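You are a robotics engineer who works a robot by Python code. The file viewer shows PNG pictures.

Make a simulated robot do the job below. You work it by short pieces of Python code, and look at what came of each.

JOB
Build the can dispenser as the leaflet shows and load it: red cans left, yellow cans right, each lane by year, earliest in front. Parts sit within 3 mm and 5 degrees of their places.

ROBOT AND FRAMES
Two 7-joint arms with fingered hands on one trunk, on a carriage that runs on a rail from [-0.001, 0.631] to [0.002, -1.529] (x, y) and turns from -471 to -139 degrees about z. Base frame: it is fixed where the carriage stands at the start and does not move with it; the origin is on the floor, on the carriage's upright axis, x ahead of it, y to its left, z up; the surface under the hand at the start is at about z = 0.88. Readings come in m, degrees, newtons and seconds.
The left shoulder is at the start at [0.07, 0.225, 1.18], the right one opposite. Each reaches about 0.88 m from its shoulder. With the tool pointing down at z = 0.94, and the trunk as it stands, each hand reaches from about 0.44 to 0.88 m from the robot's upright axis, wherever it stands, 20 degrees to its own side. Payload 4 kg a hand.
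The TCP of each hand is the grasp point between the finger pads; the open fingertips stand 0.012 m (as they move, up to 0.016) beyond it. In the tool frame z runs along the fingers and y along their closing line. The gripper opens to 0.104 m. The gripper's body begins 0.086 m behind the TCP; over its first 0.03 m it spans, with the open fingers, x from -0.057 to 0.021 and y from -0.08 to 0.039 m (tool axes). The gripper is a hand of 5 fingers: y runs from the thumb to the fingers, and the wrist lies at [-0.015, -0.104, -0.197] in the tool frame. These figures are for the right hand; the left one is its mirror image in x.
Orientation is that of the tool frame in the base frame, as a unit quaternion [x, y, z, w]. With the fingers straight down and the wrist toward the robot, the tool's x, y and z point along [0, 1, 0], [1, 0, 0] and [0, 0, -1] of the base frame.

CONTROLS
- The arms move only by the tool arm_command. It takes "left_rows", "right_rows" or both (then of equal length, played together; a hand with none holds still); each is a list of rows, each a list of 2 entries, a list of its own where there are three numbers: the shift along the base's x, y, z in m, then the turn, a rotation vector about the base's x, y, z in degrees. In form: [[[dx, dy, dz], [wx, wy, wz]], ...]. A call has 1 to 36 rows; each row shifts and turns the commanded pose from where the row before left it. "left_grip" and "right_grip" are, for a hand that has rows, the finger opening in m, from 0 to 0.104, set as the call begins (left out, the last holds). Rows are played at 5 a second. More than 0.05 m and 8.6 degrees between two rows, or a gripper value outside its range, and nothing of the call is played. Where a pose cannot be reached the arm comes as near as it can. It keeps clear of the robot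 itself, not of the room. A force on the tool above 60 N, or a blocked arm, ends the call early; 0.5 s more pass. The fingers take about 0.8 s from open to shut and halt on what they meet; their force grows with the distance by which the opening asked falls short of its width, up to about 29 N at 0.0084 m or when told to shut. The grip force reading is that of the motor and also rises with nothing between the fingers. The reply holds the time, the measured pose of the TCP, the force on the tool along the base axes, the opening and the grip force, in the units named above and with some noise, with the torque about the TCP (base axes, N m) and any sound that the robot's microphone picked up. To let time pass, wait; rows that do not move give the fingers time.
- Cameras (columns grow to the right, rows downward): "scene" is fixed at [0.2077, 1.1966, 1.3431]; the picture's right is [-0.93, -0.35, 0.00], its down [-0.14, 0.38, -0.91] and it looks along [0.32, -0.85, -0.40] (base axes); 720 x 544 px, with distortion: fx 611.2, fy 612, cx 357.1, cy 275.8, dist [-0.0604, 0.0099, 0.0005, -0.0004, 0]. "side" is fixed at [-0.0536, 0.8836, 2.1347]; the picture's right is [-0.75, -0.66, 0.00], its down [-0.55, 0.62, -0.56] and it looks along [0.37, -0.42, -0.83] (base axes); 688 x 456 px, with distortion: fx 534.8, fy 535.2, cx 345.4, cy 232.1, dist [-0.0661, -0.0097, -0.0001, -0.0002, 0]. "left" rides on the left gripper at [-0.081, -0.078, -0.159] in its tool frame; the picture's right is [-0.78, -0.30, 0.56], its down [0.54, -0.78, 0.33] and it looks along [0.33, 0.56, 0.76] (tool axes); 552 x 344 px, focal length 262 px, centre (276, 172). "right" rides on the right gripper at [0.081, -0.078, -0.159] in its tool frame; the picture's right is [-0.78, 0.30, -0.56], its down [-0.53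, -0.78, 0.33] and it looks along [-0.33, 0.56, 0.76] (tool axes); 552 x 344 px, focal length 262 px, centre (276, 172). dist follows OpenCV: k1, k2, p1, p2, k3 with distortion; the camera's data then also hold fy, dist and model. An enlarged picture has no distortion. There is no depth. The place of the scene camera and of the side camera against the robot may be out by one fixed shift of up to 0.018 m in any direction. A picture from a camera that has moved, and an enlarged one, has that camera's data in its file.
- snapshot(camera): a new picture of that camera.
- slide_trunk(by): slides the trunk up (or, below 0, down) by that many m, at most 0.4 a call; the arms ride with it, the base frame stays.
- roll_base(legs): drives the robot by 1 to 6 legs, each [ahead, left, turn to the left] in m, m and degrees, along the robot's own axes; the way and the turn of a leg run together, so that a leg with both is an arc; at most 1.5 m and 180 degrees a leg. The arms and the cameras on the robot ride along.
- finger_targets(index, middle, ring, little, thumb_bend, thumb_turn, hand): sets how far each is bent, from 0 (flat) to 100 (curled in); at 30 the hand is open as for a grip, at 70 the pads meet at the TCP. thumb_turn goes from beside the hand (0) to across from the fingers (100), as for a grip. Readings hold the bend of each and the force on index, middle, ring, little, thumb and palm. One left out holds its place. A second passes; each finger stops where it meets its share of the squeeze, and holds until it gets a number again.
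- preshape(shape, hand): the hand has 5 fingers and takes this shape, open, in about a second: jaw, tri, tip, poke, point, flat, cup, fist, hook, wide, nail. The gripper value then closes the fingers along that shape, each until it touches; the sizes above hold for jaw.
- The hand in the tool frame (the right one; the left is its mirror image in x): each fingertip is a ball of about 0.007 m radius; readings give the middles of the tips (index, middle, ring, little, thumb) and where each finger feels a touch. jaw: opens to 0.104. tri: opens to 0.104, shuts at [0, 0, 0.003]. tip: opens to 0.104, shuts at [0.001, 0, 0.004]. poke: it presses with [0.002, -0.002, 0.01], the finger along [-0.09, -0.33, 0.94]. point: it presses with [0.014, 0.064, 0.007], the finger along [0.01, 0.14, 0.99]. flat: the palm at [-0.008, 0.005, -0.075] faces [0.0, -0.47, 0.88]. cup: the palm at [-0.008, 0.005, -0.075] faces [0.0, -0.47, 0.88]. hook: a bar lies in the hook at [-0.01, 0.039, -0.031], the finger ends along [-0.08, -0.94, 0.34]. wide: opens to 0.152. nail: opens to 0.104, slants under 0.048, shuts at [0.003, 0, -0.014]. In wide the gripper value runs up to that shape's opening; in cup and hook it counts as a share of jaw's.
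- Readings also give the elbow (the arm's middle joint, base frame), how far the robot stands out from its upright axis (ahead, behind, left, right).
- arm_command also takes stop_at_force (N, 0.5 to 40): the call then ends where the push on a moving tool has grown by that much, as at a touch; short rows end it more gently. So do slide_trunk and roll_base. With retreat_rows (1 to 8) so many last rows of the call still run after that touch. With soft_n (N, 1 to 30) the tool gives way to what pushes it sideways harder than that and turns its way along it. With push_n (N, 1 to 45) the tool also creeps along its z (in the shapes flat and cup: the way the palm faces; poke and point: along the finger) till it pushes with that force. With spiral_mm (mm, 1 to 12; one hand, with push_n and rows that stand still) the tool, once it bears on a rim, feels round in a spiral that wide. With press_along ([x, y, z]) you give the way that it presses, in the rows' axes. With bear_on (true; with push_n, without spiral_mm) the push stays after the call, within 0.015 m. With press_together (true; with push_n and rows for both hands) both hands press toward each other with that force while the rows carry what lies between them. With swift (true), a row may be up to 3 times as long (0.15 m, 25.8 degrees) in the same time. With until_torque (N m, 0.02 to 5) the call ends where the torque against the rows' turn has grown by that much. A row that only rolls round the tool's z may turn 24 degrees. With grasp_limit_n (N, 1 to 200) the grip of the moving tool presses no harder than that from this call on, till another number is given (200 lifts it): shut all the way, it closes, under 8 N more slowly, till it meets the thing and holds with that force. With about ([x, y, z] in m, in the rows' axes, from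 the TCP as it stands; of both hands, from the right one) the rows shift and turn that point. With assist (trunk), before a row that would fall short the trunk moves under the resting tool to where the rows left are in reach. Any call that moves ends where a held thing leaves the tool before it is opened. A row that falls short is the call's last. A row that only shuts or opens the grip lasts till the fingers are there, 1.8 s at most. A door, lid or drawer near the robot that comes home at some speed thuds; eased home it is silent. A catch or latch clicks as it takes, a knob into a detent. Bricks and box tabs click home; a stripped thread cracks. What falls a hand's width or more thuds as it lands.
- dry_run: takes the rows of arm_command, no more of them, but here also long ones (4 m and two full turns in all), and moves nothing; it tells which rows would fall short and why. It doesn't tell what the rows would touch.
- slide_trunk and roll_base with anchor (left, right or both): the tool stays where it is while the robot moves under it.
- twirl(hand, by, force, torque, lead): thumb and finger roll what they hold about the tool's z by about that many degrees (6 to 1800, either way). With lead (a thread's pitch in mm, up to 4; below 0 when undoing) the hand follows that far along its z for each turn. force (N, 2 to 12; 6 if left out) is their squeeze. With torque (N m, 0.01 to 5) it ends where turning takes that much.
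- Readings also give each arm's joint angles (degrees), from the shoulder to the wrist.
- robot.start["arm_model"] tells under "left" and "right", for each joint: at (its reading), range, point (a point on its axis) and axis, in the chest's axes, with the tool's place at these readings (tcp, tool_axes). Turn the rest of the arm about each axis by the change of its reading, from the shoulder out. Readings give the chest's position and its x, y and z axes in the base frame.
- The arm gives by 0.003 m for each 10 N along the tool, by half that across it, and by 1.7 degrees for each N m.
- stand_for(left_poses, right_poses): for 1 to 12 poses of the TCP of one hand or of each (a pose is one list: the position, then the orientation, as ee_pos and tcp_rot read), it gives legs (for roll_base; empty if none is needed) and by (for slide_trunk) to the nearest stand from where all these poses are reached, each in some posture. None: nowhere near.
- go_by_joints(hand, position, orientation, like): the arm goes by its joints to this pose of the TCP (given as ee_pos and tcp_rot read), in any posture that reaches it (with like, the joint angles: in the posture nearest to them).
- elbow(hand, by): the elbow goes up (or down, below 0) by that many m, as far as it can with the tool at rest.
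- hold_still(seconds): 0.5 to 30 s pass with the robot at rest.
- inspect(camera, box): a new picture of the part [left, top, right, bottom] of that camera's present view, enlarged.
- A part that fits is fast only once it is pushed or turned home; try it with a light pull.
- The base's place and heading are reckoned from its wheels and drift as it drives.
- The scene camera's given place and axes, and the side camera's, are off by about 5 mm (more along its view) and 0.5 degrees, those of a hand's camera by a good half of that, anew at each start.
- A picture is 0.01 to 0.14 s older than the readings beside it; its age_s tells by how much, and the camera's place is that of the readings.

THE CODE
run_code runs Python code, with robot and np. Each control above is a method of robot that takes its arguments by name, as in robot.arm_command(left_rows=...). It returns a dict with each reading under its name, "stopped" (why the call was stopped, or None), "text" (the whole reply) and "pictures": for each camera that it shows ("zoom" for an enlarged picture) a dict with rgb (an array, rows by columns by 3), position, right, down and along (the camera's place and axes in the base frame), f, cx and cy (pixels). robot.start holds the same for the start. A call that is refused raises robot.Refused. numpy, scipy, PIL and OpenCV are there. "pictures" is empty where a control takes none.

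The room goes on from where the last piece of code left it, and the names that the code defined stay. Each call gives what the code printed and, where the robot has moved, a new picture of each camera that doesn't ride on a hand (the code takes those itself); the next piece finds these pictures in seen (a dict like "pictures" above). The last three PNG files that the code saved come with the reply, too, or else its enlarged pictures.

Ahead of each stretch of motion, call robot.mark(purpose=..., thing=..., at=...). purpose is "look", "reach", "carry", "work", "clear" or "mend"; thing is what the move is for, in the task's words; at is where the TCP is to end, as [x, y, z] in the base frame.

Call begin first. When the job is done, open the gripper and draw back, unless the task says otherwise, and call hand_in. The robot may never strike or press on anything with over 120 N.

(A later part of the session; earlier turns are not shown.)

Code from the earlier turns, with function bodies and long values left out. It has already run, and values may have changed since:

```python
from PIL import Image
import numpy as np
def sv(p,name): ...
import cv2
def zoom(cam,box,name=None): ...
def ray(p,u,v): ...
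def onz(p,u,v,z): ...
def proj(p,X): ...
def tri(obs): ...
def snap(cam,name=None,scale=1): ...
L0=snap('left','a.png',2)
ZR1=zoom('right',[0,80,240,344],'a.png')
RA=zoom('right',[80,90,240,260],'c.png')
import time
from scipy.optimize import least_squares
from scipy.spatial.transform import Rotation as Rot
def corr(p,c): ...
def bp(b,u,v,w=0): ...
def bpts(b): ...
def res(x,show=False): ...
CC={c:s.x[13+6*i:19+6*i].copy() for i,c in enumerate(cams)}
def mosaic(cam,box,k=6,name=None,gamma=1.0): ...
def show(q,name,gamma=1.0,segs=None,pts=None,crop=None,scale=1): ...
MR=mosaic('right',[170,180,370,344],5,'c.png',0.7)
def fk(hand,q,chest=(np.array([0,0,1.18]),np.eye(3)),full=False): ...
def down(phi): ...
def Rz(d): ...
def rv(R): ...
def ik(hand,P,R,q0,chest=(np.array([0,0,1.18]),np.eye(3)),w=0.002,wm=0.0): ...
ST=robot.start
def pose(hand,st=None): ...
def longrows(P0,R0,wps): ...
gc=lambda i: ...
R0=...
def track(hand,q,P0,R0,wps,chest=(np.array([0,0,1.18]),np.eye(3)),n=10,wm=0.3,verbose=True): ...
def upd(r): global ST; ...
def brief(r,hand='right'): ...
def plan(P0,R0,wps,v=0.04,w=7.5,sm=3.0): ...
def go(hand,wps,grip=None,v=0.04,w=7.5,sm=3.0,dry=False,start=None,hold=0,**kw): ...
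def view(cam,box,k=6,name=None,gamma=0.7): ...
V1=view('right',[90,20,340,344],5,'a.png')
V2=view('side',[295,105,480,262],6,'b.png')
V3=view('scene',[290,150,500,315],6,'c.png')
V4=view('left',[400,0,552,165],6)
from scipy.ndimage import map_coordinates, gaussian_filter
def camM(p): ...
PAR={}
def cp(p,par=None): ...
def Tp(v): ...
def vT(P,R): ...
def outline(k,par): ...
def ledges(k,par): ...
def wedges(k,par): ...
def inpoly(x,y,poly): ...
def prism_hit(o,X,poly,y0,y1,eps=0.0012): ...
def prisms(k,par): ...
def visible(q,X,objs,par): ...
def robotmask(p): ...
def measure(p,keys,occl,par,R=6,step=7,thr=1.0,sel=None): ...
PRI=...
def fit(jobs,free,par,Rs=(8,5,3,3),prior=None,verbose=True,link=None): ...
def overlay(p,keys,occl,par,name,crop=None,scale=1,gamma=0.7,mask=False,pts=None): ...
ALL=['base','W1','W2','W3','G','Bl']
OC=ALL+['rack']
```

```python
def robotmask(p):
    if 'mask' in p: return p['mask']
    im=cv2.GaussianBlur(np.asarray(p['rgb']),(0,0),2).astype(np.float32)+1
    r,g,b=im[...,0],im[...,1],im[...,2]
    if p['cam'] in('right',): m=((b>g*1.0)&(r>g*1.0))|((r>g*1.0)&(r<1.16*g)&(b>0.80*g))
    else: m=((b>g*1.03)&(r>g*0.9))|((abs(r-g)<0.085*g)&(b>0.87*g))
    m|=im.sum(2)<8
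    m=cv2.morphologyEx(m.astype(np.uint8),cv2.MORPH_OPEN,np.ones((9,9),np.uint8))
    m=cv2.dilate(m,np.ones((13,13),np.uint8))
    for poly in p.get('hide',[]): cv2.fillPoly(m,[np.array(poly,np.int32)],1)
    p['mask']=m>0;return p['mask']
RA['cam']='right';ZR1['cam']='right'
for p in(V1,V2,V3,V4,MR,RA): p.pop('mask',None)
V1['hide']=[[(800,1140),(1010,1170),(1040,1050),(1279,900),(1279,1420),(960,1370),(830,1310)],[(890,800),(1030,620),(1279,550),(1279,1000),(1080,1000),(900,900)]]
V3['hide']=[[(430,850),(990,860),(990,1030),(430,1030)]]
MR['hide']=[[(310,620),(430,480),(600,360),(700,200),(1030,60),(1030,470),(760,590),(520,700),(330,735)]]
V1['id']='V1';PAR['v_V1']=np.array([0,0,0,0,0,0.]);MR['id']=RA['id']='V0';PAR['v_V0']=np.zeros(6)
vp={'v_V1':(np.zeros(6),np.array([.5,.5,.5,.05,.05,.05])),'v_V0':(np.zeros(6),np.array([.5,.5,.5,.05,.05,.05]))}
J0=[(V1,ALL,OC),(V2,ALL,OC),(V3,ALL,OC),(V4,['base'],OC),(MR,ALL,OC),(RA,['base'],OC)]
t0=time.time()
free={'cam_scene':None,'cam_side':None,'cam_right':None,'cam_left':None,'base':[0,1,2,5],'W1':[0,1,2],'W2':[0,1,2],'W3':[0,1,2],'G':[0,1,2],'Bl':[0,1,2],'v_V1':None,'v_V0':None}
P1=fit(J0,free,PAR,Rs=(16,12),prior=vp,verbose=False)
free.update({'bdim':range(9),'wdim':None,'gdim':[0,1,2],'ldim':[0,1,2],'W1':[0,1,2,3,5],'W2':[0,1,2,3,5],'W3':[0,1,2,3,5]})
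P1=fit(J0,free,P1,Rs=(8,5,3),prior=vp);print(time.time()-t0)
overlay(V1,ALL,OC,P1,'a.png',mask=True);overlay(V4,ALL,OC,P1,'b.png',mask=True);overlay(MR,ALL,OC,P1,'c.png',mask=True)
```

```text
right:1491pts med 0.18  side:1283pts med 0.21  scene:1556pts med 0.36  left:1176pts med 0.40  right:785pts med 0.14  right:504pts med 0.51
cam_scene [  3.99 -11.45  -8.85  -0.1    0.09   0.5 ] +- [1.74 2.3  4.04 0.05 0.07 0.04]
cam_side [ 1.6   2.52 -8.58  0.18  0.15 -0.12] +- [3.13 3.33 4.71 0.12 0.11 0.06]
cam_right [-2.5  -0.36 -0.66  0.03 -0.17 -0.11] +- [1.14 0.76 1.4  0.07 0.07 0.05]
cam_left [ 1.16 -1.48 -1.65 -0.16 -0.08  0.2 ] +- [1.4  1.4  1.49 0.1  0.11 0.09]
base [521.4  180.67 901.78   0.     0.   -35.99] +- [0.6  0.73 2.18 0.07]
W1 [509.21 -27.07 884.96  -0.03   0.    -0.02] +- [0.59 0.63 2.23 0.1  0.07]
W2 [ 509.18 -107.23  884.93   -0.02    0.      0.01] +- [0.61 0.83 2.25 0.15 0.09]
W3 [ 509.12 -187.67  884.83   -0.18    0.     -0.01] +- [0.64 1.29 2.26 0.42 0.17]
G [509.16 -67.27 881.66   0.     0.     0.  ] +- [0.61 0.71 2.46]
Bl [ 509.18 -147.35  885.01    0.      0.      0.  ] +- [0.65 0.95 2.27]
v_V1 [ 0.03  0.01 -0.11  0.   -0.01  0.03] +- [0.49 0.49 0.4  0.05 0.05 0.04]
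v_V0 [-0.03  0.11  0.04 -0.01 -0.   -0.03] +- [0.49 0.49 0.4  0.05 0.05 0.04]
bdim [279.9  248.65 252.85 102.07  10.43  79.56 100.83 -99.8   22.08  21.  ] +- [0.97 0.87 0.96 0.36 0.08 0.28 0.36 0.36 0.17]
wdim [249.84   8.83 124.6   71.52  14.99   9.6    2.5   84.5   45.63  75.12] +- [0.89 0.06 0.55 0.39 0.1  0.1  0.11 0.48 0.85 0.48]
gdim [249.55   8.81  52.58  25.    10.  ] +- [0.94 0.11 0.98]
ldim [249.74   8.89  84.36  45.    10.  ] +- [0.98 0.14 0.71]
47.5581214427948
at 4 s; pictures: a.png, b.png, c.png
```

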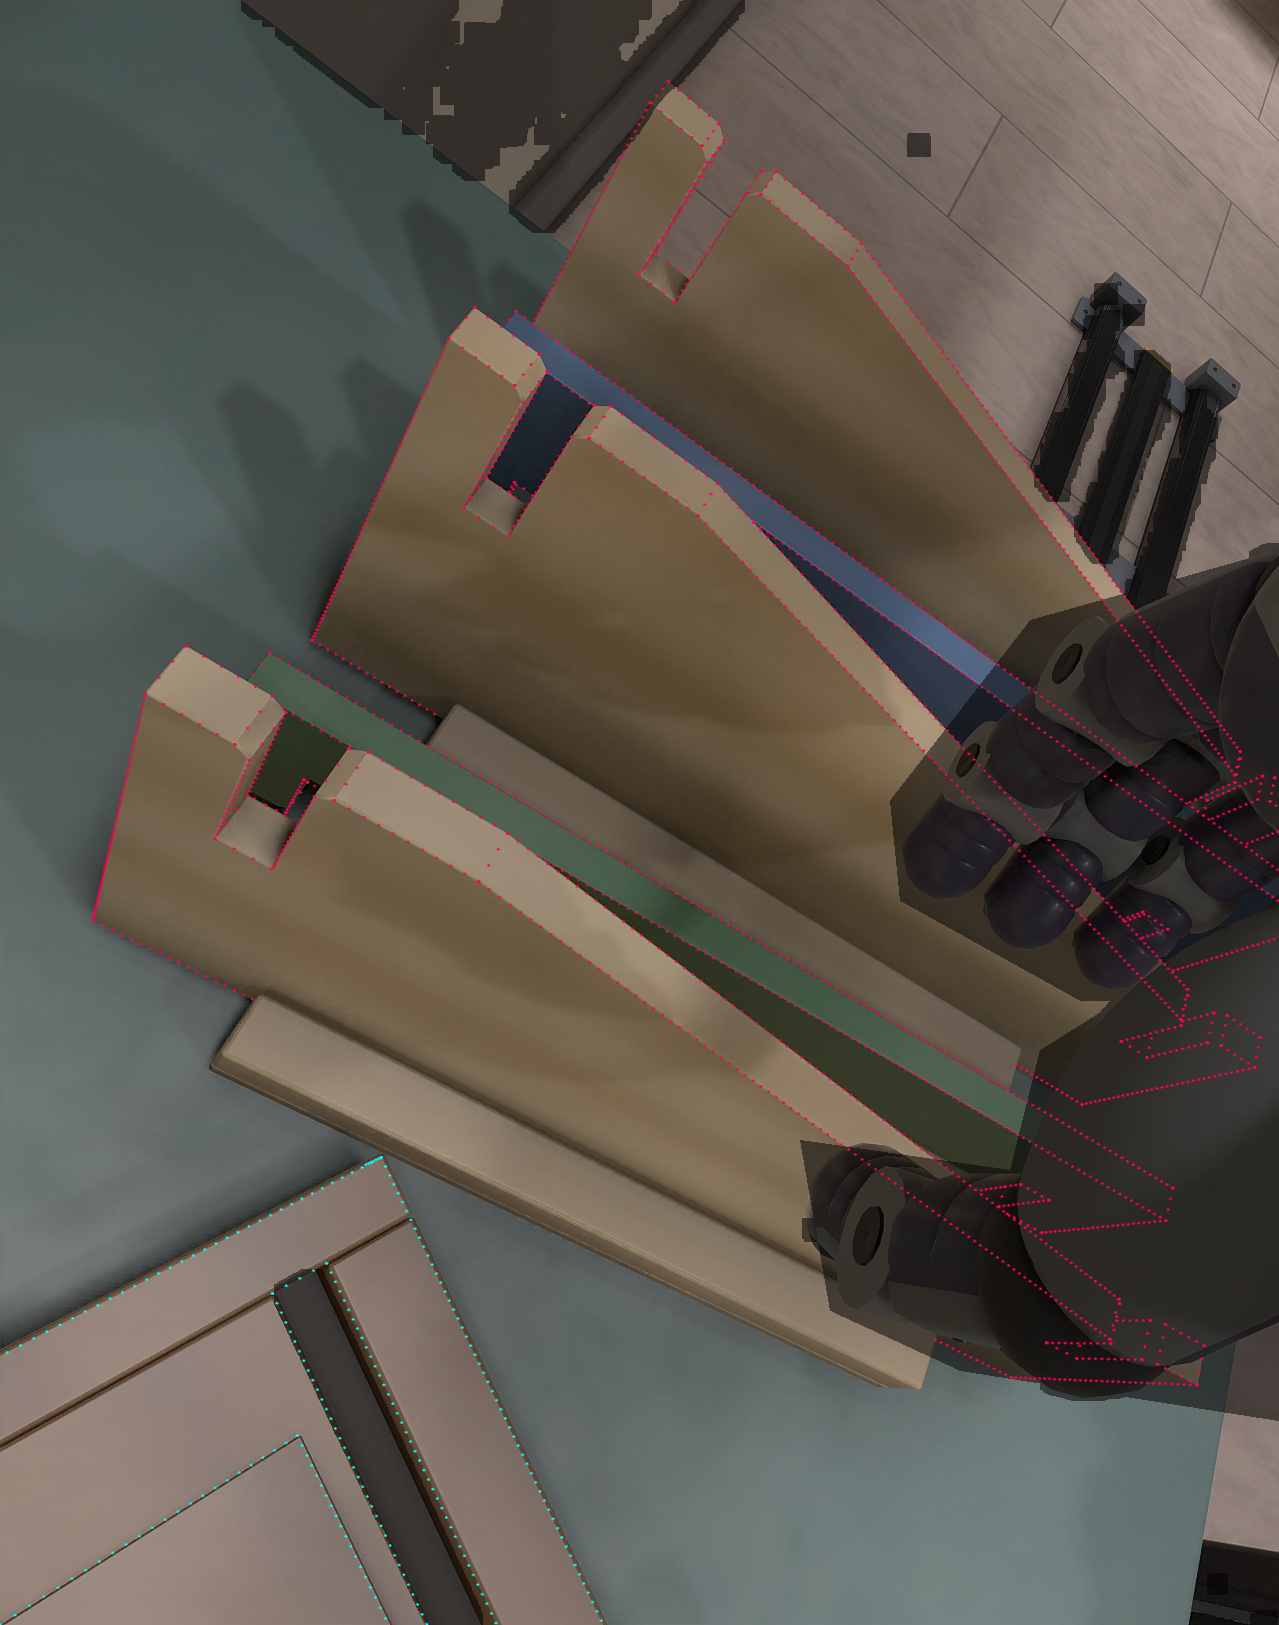

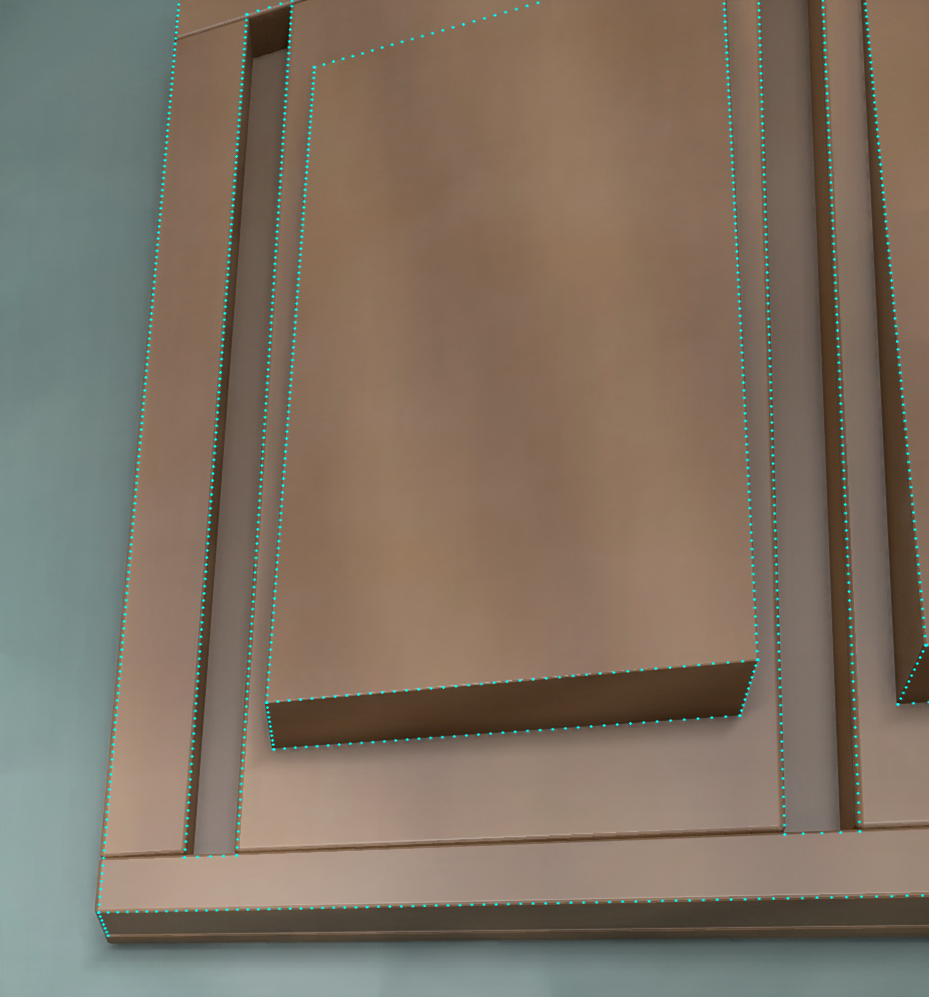

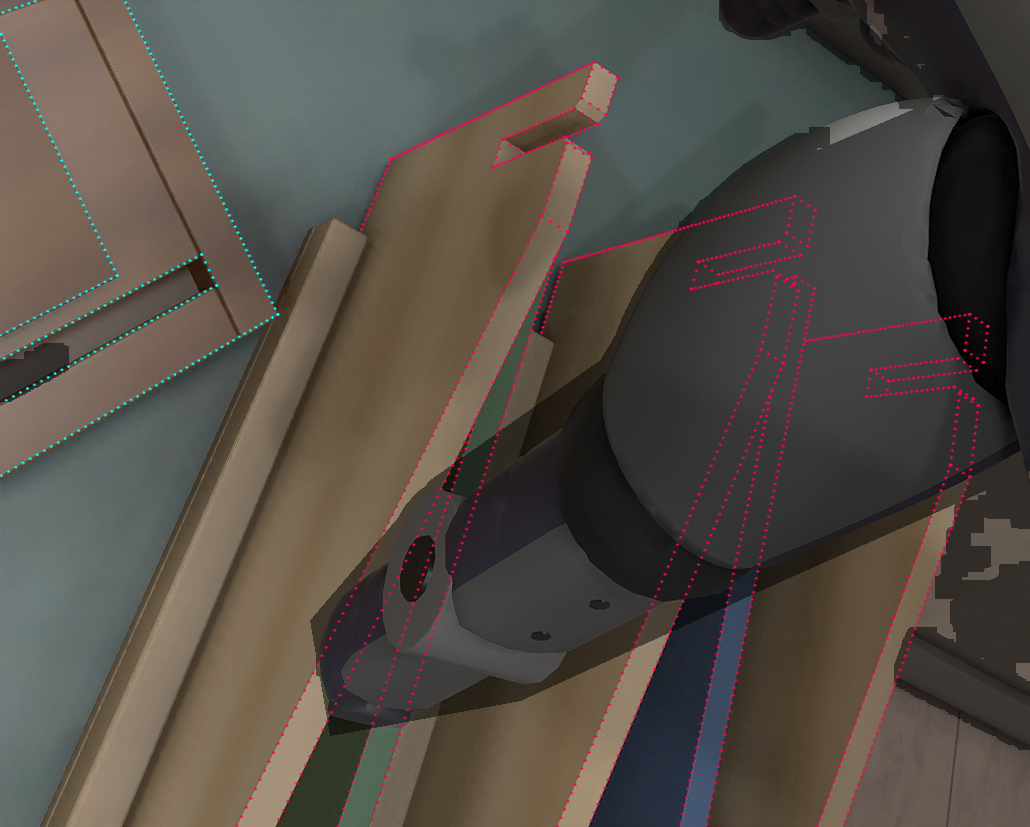

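```python
PAR=P1
PAR['G'][2]=884.9;PAR['gdim'][2]=49.4
def tips(hand='right',st=None):
    st=st or ST;P,R=pose(hand,st);return np.array(st[hand+'_fingertips'])@R.T+P
q=cp(V1);print(proj(q,tips()).round(0), [round(0.007*q['f']/((t-q['position'])@q['along'])) for t in tips()])
r=go('right',[([0.5215,-0.0271,0.959],down(-90))],v=0.022,sm=2)
```

```text
[[ 954.  844.]
 [1037.  902.]
 [1123.  935.]
 [1243.  960.]
 [ 880. 1190.]] [44, 43, 42, 43, 51]
stop: None t 5.1 P [ 0.5228 -0.025   0.9586] phi -90.0 z [-0.002  0.002 -1.   ] F [-0.2, 0.6, 0.5] M [-0.02, 0.0, -0.02] w 0.0405 gf 0.0 ff [0.1, 0.0, 0.0, 0.1, 0.0, 0.0] q [107.3, -1.3, -117.6, 79.6, -77.2, 102.6, -17.2] chest [0.0008, 0.0004, 1.18]
at 5 s; pictures: scene, side
```

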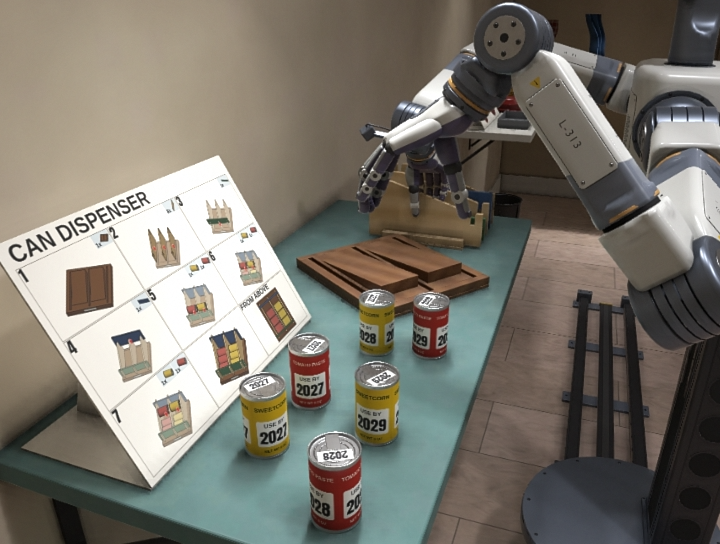

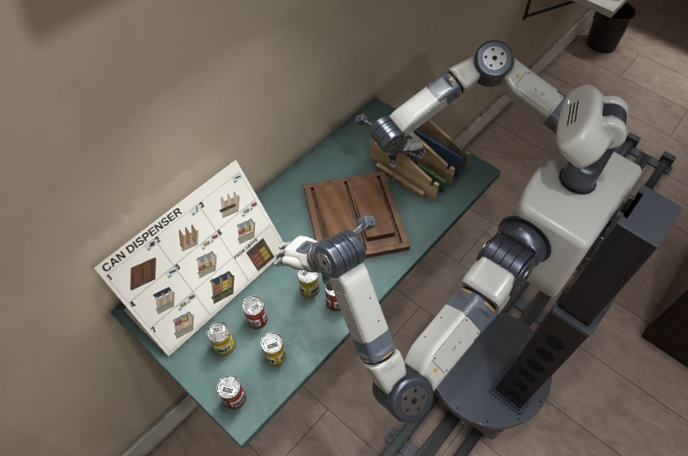

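```python
V5=view('right',[0,0,400,344],4);V5['id']='V5';PAR['v_V5']=np.zeros(6)
overlay(V5,ALL,OC,PAR,'a.png',mask=False,pts=tips(),scale=0.8)
wide={'v_V5':(np.zeros(6),np.array([3,3,3,.3,.3,.3]))}
Pt=fit([(V5,ALL,OC)],{'v_V5':None},PAR,Rs=(14,8,4,3),prior=wide)
```

```text
right:1375pts med 0.22
v_V5 [-1.25  0.9   0.48 -0.02  0.07 -0.12] +- [0.11 0.08 0.07 0.02 0.03 0.02]
at 5 s; pictures: a.png
```

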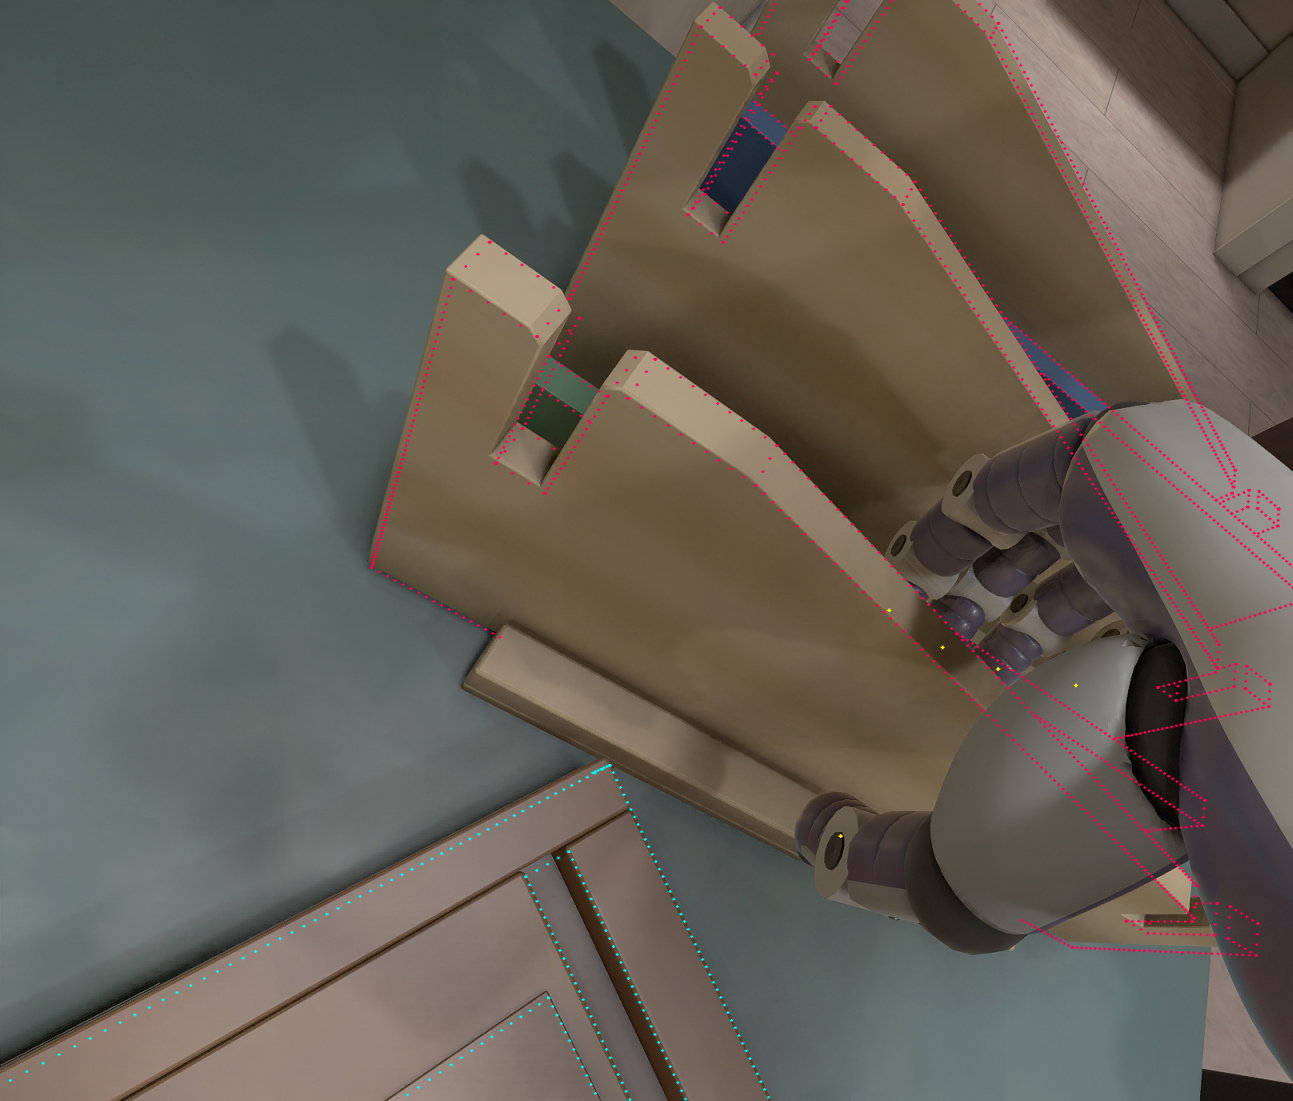

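```python
Z=[[0,0,0],[0,0,0]]
def rel(hand,rows,grip=None,**kw):
    a={hand+'_rows':[[list(map(float,d)),list(map(float,w))] for d,w in rows]}
    if grip is not None: a[hand+'_grip']=grip
    r=upd(robot.arm_command(**a,**kw));brief(r,hand);return r
r=rel('right',[([0,-0.002,0],[0,0,0]),Z,Z,Z,Z],grip=0.0)
print(r['right_fingertips'],r['right_bend'])
V6=view('right',[0,0,480,344],4);V6['id']='V6';PAR['v_V6']=np.zeros(6)
Pt=fit([(V6,['base','W2','W3'],OC)],{'v_V6':None},PAR,Rs=(14,8,4,3),prior={'v_V6':wide['v_V5']})
Pt=fit([(V6,['W1'],OC)],{'W1':None},Pt,Rs=(10,6,3))
overlay(V6,ALL,OC,Pt,'a.png',pts=tips(),scale=0.7)
_=view('side',[365,90,470,195],6,'b.png')
```

```text
stop: None t 6.6 P [ 0.522  -0.0273  0.9604] phi -90.0 z [ 0.  0. -1.] F [0.2, -0.7, 1.1] M [0.02, 0.02, 0.08] w 0.0091 gf 0.0 ff [0.1, 0.1, 1.4, 0.0, 1.4, 0.1] q [107.4, -1.0, -117.6, 79.9, -77.2, 102.5, -17.1] chest [0.0007, 0.0004, 1.18]
[[0.0054, 0.0091, 0.0037], [-0.0106, 0.0116, 0.0038], [-0.0284, 0.007, 0.001], [-0.043, 0.0102, -0.0118], [0.0001, -0.0136, 0.0029]] [68.0, 67.0, 70.0, 70.0, 66.0, 100.0]
right:890pts med 0.34
v_V6 [-0.95  0.2   0.86 -0.   -0.03 -0.23] +- [0.25 0.21 0.15 0.06 0.07 0.03]
right:136pts med 0.73
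W1 [510.27 -26.57 884.64   0.03  -0.41  -0.01] +- [0.21 0.17 0.43 0.17 0.13 0.07]
at 7 s; pictures: scene, side, a.png, b.png
```

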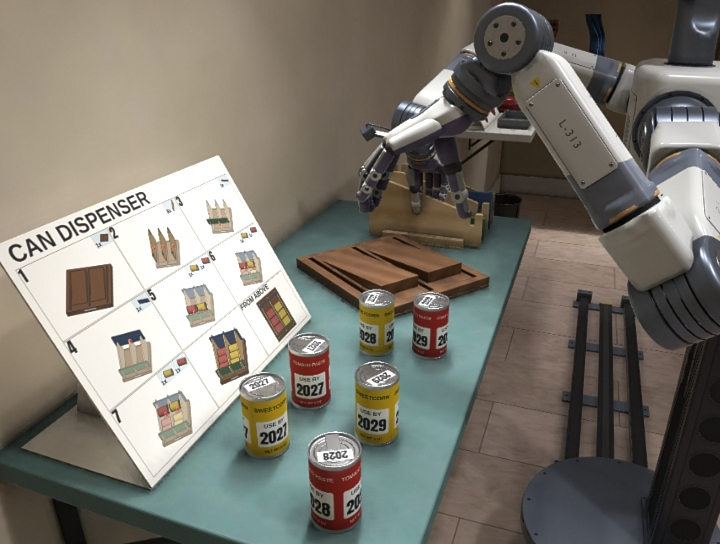

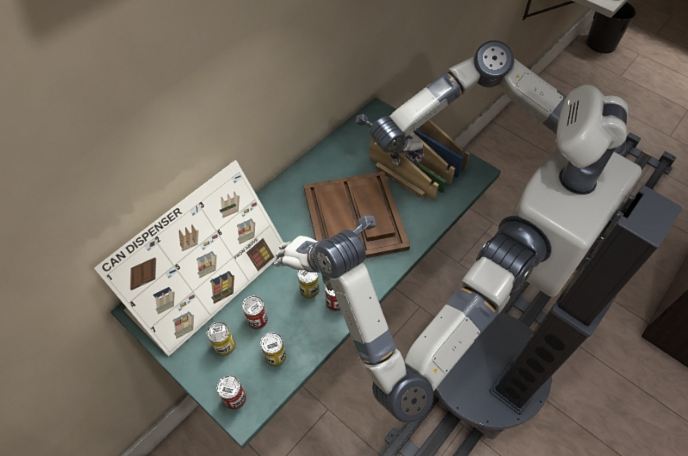

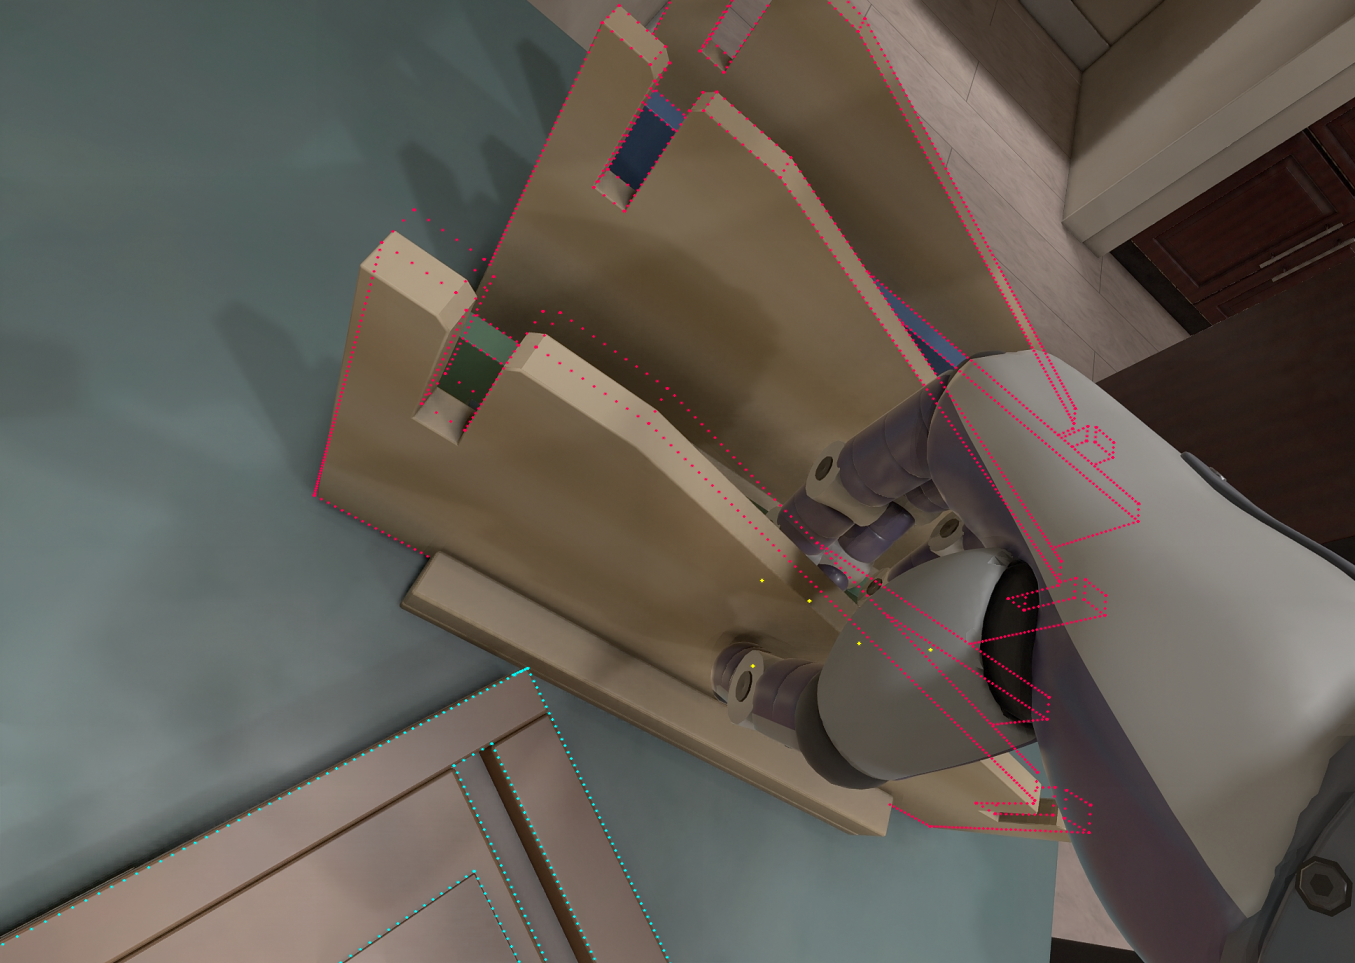

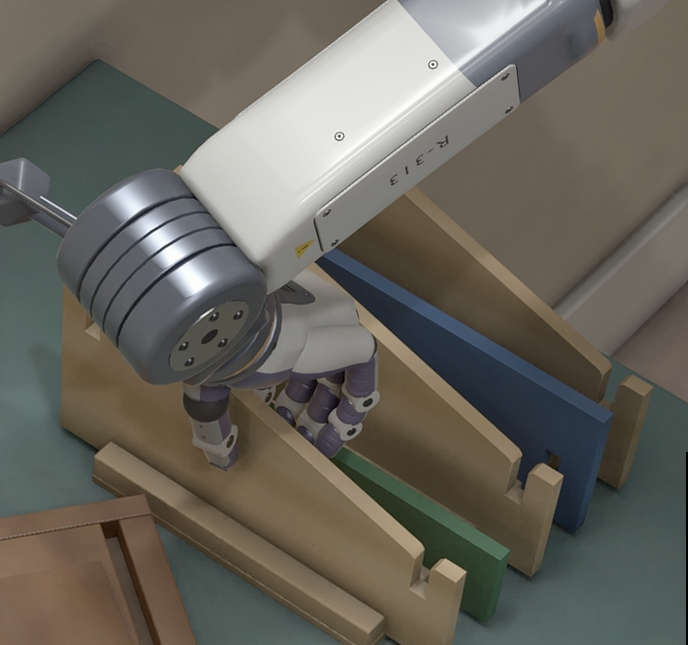

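```python
r=robot.snapshot(camera='right');print(r.keys());print(r['text'])
r=upd(robot.hold_still(seconds=0.5));print(r['text'])
```

```text
dict_keys(['stopped', 'text', 'taken', 'pictures'])
taken
clock: 7.1
left_ee_pos: [0.3895, 0.4888, 1.1273]
left_tcp_rot: [0.708, 0.707, 0.0, 0.0]
left_contact_force: [-0.1, -0.1, 0.0]
left_mean force: [0.08, -0.17, -0.01]
left_moment: [-0.02, -0.02, 0.02]
left_gripper_width: 0.1036
left_grasp_force: 0.1
left_shape: jaw
left_bend: [30.0, 30.0, 30.0, 30.0, 30.0, 97.0]
left_finger forces: [0.0, 0.1, 0.0, 0.0, 0.0, 0.0]
left_fingertips: [[-0.0055, 0.0577, 0.0029], [0.0112, 0.059, 0.0042], [0.0286, 0.0599, 0.0002], [0.0434, 0.0577, -0.0193], [-0.0003, -0.0588, 0.0016]]
left_joint angles: [-3.6, 71.5, 49.1, 116.7, 80.5, -102.4, 12.5]
left_elbow: [0.0777, 0.5499, 1.0846]
right_ee_pos: [0.5221, -0.0274, 0.9604]
right_tcp_rot: [1.0, 0.0, 0.0, 0.0]
right_contact_force: [0.3, 0.1, 0.3]
right_mean force: [0.16, -0.34, 0.83]
right_moment: [0.0, -0.05, 0.02]
right_gripper_width: 0.0042
right_grasp_force: 21.1
right_shape: jaw
right_bend: [70.0, 70.0, 70.0, 71.0, 65.0, 100.0]
right_finger forces: [0.5, 1.0, 0.1, 0.0, 1.4, 0.1]
right_fingertips: [[0.0064, 0.0058, 0.0034], [-0.0104, 0.0056, 0.0044], [-0.0277, 0.0064, 0.0003], [-0.0428, 0.0062, -0.0126], [-0.0002, -0.0161, 0.0029]]
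right_touch: [[0.0053, -0.001, 0.004], [-0.0101, -0.0002, 0.005], -, -, [0.0001, -0.0086, 0.0027]]
right_joint angles: [107.4, -1.0, -117.6, 79.9, -77.2, 102.5, -17.1]
right_elbow: [0.3981, -0.2035, 1.2728]
trunk travel left (down, up): [-0.675, 0.265]
robot x, y, heading: [-0.0012, -0.0009, 0.0]
stands out: [0.554, 0.228, 0.852, 1.749]
chest position: [0.0008, 0.0004, 1.18]
chest axes: [[1.0, 0.0, -0.0001], [0.0, 1.0, 0.0], [0.0001, 0.0, 1.0]]
at 7 s; pictures: scene, side
```

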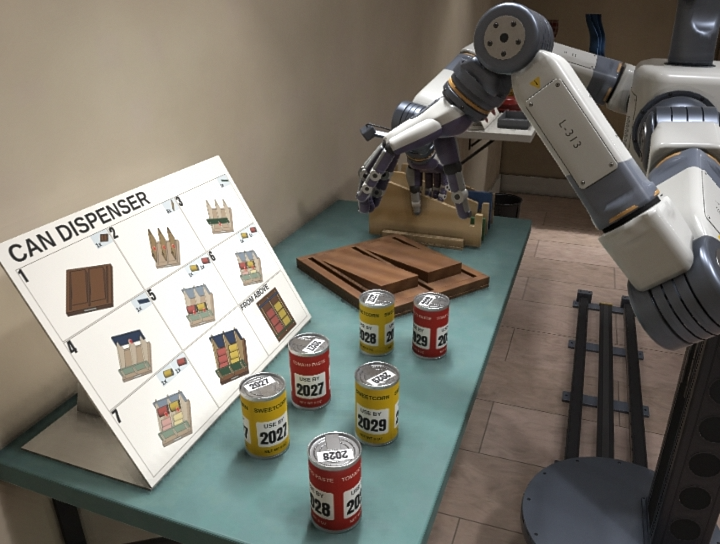

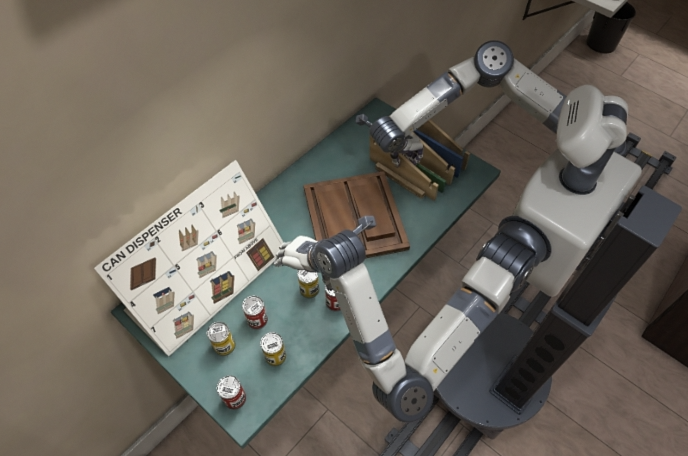

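```python
r=upd(robot.hold_still(seconds=0.7))
def hs(r=None,hand='right'):
    r=r or ST
    print({k[len(hand)+1:]:r[k] for k in r if k.startswith(hand+'_') and any(s in k for s in('force','bend','tips','touch','width'))})
hs()
```

```text
{'contact_force': [-0.6, -0.4, 0.2], 'mean force': [0.19, -0.01, 0.32], 'gripper_width': 0.0, 'grasp_force': 29.1, 'bend': [70.0, 71.0, 71.0, 71.0, 66.0, 100.0], 'finger forces': [16.6, 5.7, 1.6, 3.8, 27.4, 0.1], 'fingertips': [[0.0056, 0.0045, 0.0042], [-0.01, 0.0047, 0.0025], [-0.0273, 0.0051, -0.0008], [-0.043, 0.0031, -0.0119], [-0.0002, -0.0129, 0.0024]], 'touch': [[0.0054, 0.001, 0.0053], [-0.0099, -0.0006, 0.0036], [-0.0273, -0.0002, 0.0008], [-0.0431, -0.0004, -0.0106], [0.0002, -0.0084, 0.0042]]}
at 8 s; pictures: scene, side
```

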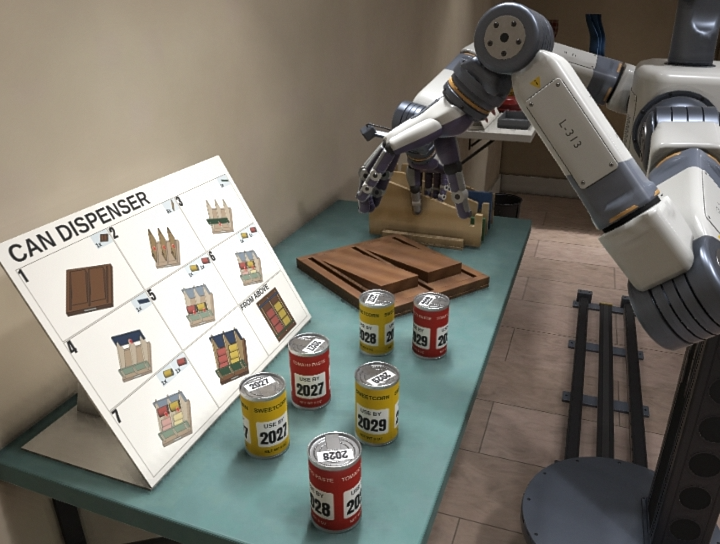

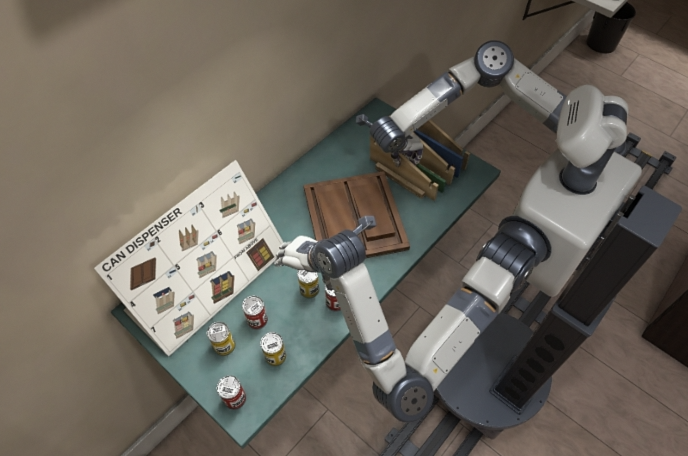

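```python
nv=[6]
def hview(box=(0,0,480,344),k=4,cam='right'):
    nv[0]+=1;V=view(cam,list(box),k);V['id']='V%d'%nv[0];PAR['v_'+V['id']]=np.zeros(6);return V
def vprior(V,s=(2,.25)): return {'v_'+V['id']:(np.zeros(6),np.array([s[0]]*3+[s[1]]*3))}
V7=hview()
Pt=fit([(V7,['base','W2','W3'],OC)],{'v_V7':None},PAR,Rs=(14,8,4,3),prior=vprior(V7))
Pt['W1'][3]=-3
Pt=fit([(V7,['W1'],OC)],{'W1':None},Pt,Rs=(25,15,8,4,3))
overlay(V7,ALL,OC,Pt,'a.png',pts=tips(),scale=0.7)
def truetool(V,par):
    """tool pose as the picture tells it"""
    P,R=pose(V['cam'],V['st']);c=par['v_'+V['id']];Rc=Rot.from_rotvec(np.radians(c[3:])).as_matrix();o=np.array(V['position'])
    return o+c[:3]/1000+Rc@(P-o),Rc@R
def inhand(k,V,par):
    P,R=truetool(V,par);p,r=Tp(par[k]);return R.T@(p-P),R.T@r
IH=inhand('W1',V7,Pt);print(IH)
```

```text
right:891pts med 0.23
v_V7 [-1.17 -0.02 -1.    0.01 -0.03 -0.09] +- [0.22 0.19 0.14 0.05 0.06 0.03]
right:443pts med 0.21
W1 [509.16 -27.52 885.27  -3.72   0.01  -0.38] +- [0.09 0.1  0.2  0.08 0.06 0.03]
(array([-0.0116,  0.0001,  0.0741]), array([[ 1.    ,  0.0089,  0.0033],
       [ 0.009 , -0.9978, -0.065 ],
       [ 0.0028,  0.065 , -0.9979]]))
at 8 s; pictures: a.png
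```

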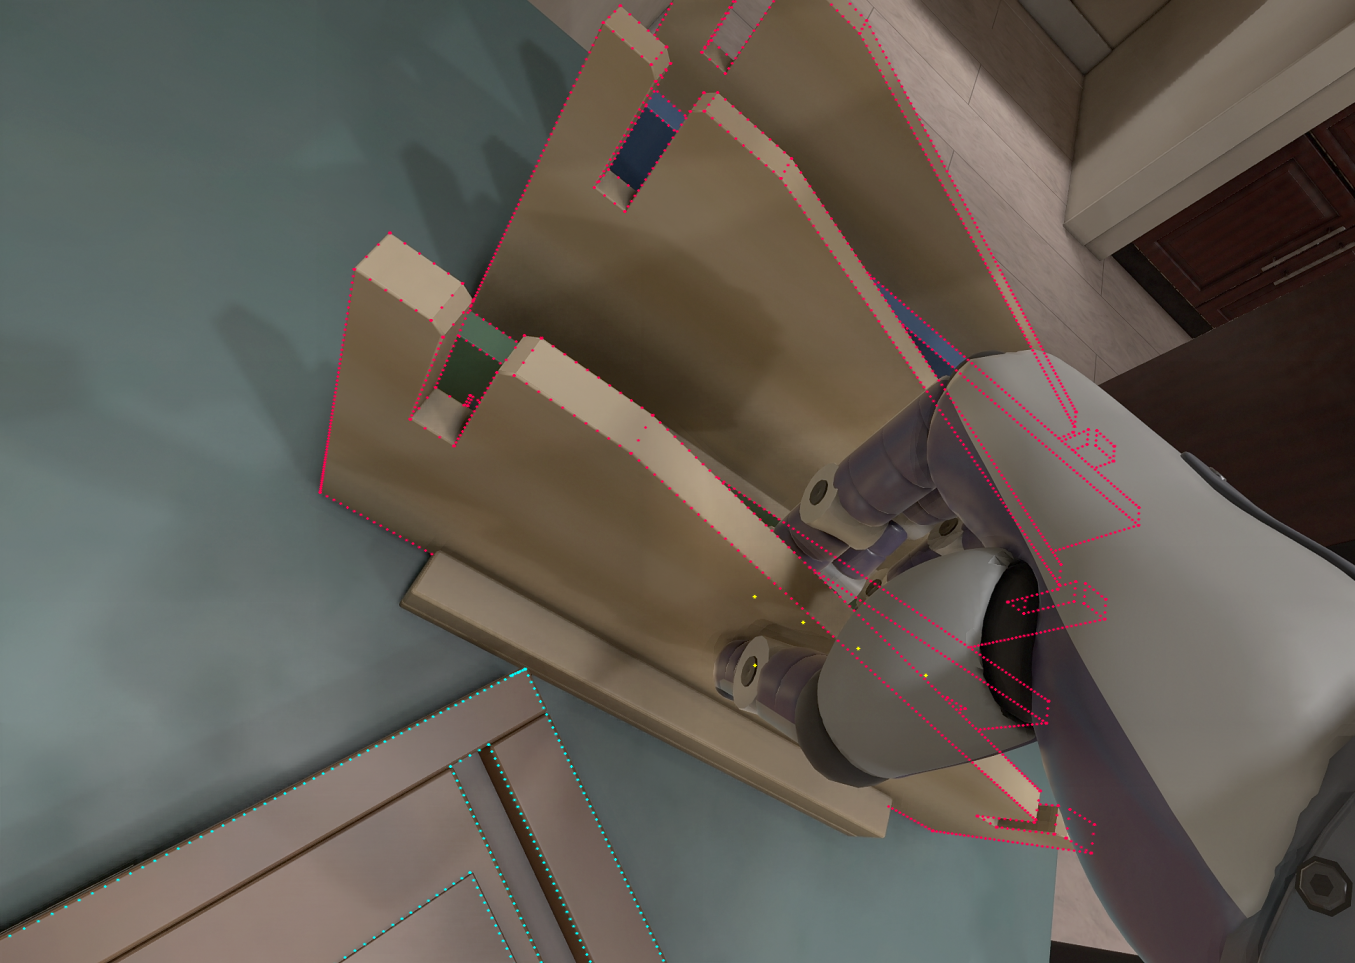

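```python
def bT(par,u,v,w,yaw=0,tilt=(0,0)):
    """pose in the base frame from a pose on the dispenser's base (mm)"""
    P,R=Tp(par['base']);return P+R@np.array([u,v,w])/1000,R@Rz(yaw)@Rot.from_euler('xy',tilt,degrees=True).as_matrix()
def tcp_for(T,IH):
    R=T[1]@IH[1].T;return T[0]-R@IH[0],R
def onbase(k,par):
    P,R=Tp(par['base']);p,r=Tp(par[k]);return R.T@(p-P)*1000,R.T@r
Pg,Rg=tcp_for(bT(PAR,0,102.07,27,180),IH)
P0,R0=pose('right')
wps=[(P0+[0,0.002,0.03],R0,0.012),(P0+[0,0.008,0.115],R0,0.03),(np.array([0.545,0.09,1.11]),down(-25)),(Pg+[0,0,0.06],Rg),(Pg,Rg,0.02)]
_=go('right',wps,dry=True)
print(Pg,Rg)
```

```text
31 rows: every row is in reach
[0.5748 0.2737 1.0028] [[-0.8143  0.5791 -0.0404]
 [ 0.5805  0.8127 -0.051 ]
 [ 0.0033 -0.065  -0.9979]]
at 8 s; pictures: scene, side
```

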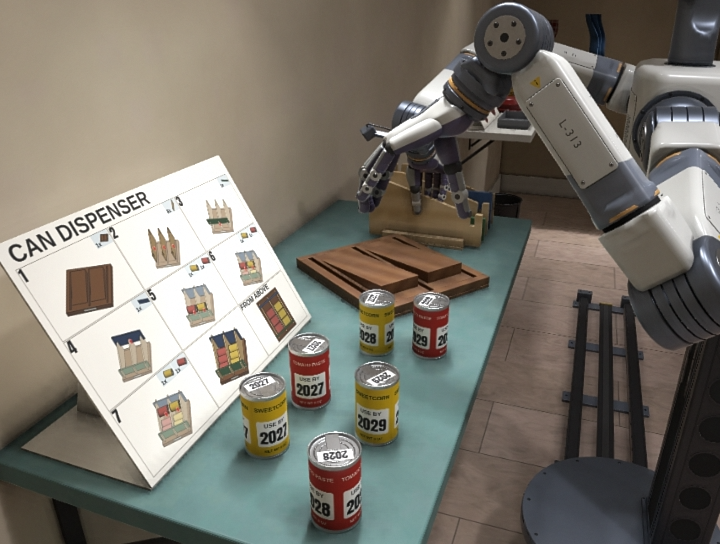

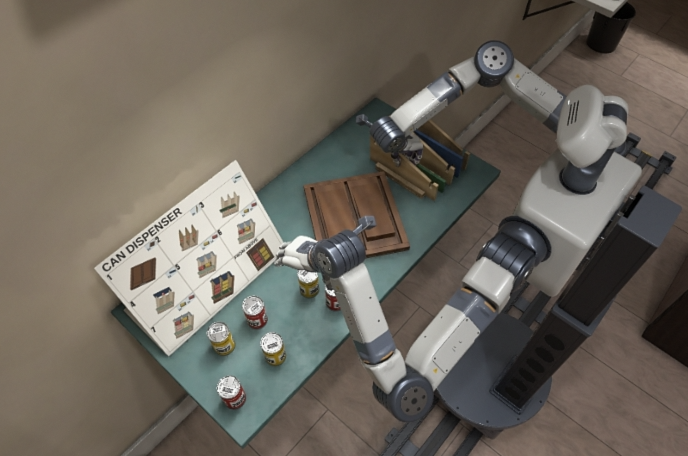

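```python
robot.mark(purpose='carry',thing='first wall to the right-hand groove of the base',at=[float(x) for x in Pg-[0,0,0.042]])
r=go('right',wps);hs()
def predict(k,IH,par,hand='right'):
    P,R=pose(hand);par[k]=vT(P+R@IH[0],R@IH[1])
predict('W1',IH,PAR)
V8=hview();S8=view('side',[295,120,430,262],6);C8=view('scene',[290,160,500,315],6);L8=view('left',[380,0,552,165],6)
overlay(V8,ALL,OC,PAR,'a.png',scale=0.7);overlay(C8,ALL,OC,PAR,'b.png');overlay(L8,ALL,OC,PAR,'c.png')
```

```text
stop: None t 14.3 P [0.5771 0.2721 1.0008] phi 54.37 z [-0.0387 -0.0484 -0.9981] F [-1.1, 0.1, -1.1] M [-0.03, -0.02, 0.01] w 0.0 gf 29.4 ff [19.8, 4.7, 0.9, 2.4, 27.7, 0.0] q [92.1, -19.4, -87.8, 45.8, -96.4, 59.6, -167.5] chest [0.0005, -0.0008, 1.1787]
{'contact_force': [-1.1, 0.1, -1.1], 'gripper_width': 0.0, 'grasp_force': 29.4, 'bend': [68.0, 71.0, 71.0, 72.0, 66.0, 100.0], 'finger forces': [19.8, 4.7, 0.9, 2.4, 27.7, 0.0], 'fingertips': [[0.0076, 0.0058, 0.0052], [-0.01, 0.0047, 0.0025], [-0.0272, 0.0042, 0.0003], [-0.0418, 0.0007, -0.0122], [0.0002, -0.0118, 0.0026]], 'touch': [[0.0069, 0.0021, 0.0046], [-0.0098, 0.0001, 0.0032], [-0.027, -0.0024, 0.0002], [-0.0422, -0.0021, -0.0114], [0.0002, -0.008, 0.0027]]}
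at 14 s; pictures: scene, side, a.png, b.png, c.png
```

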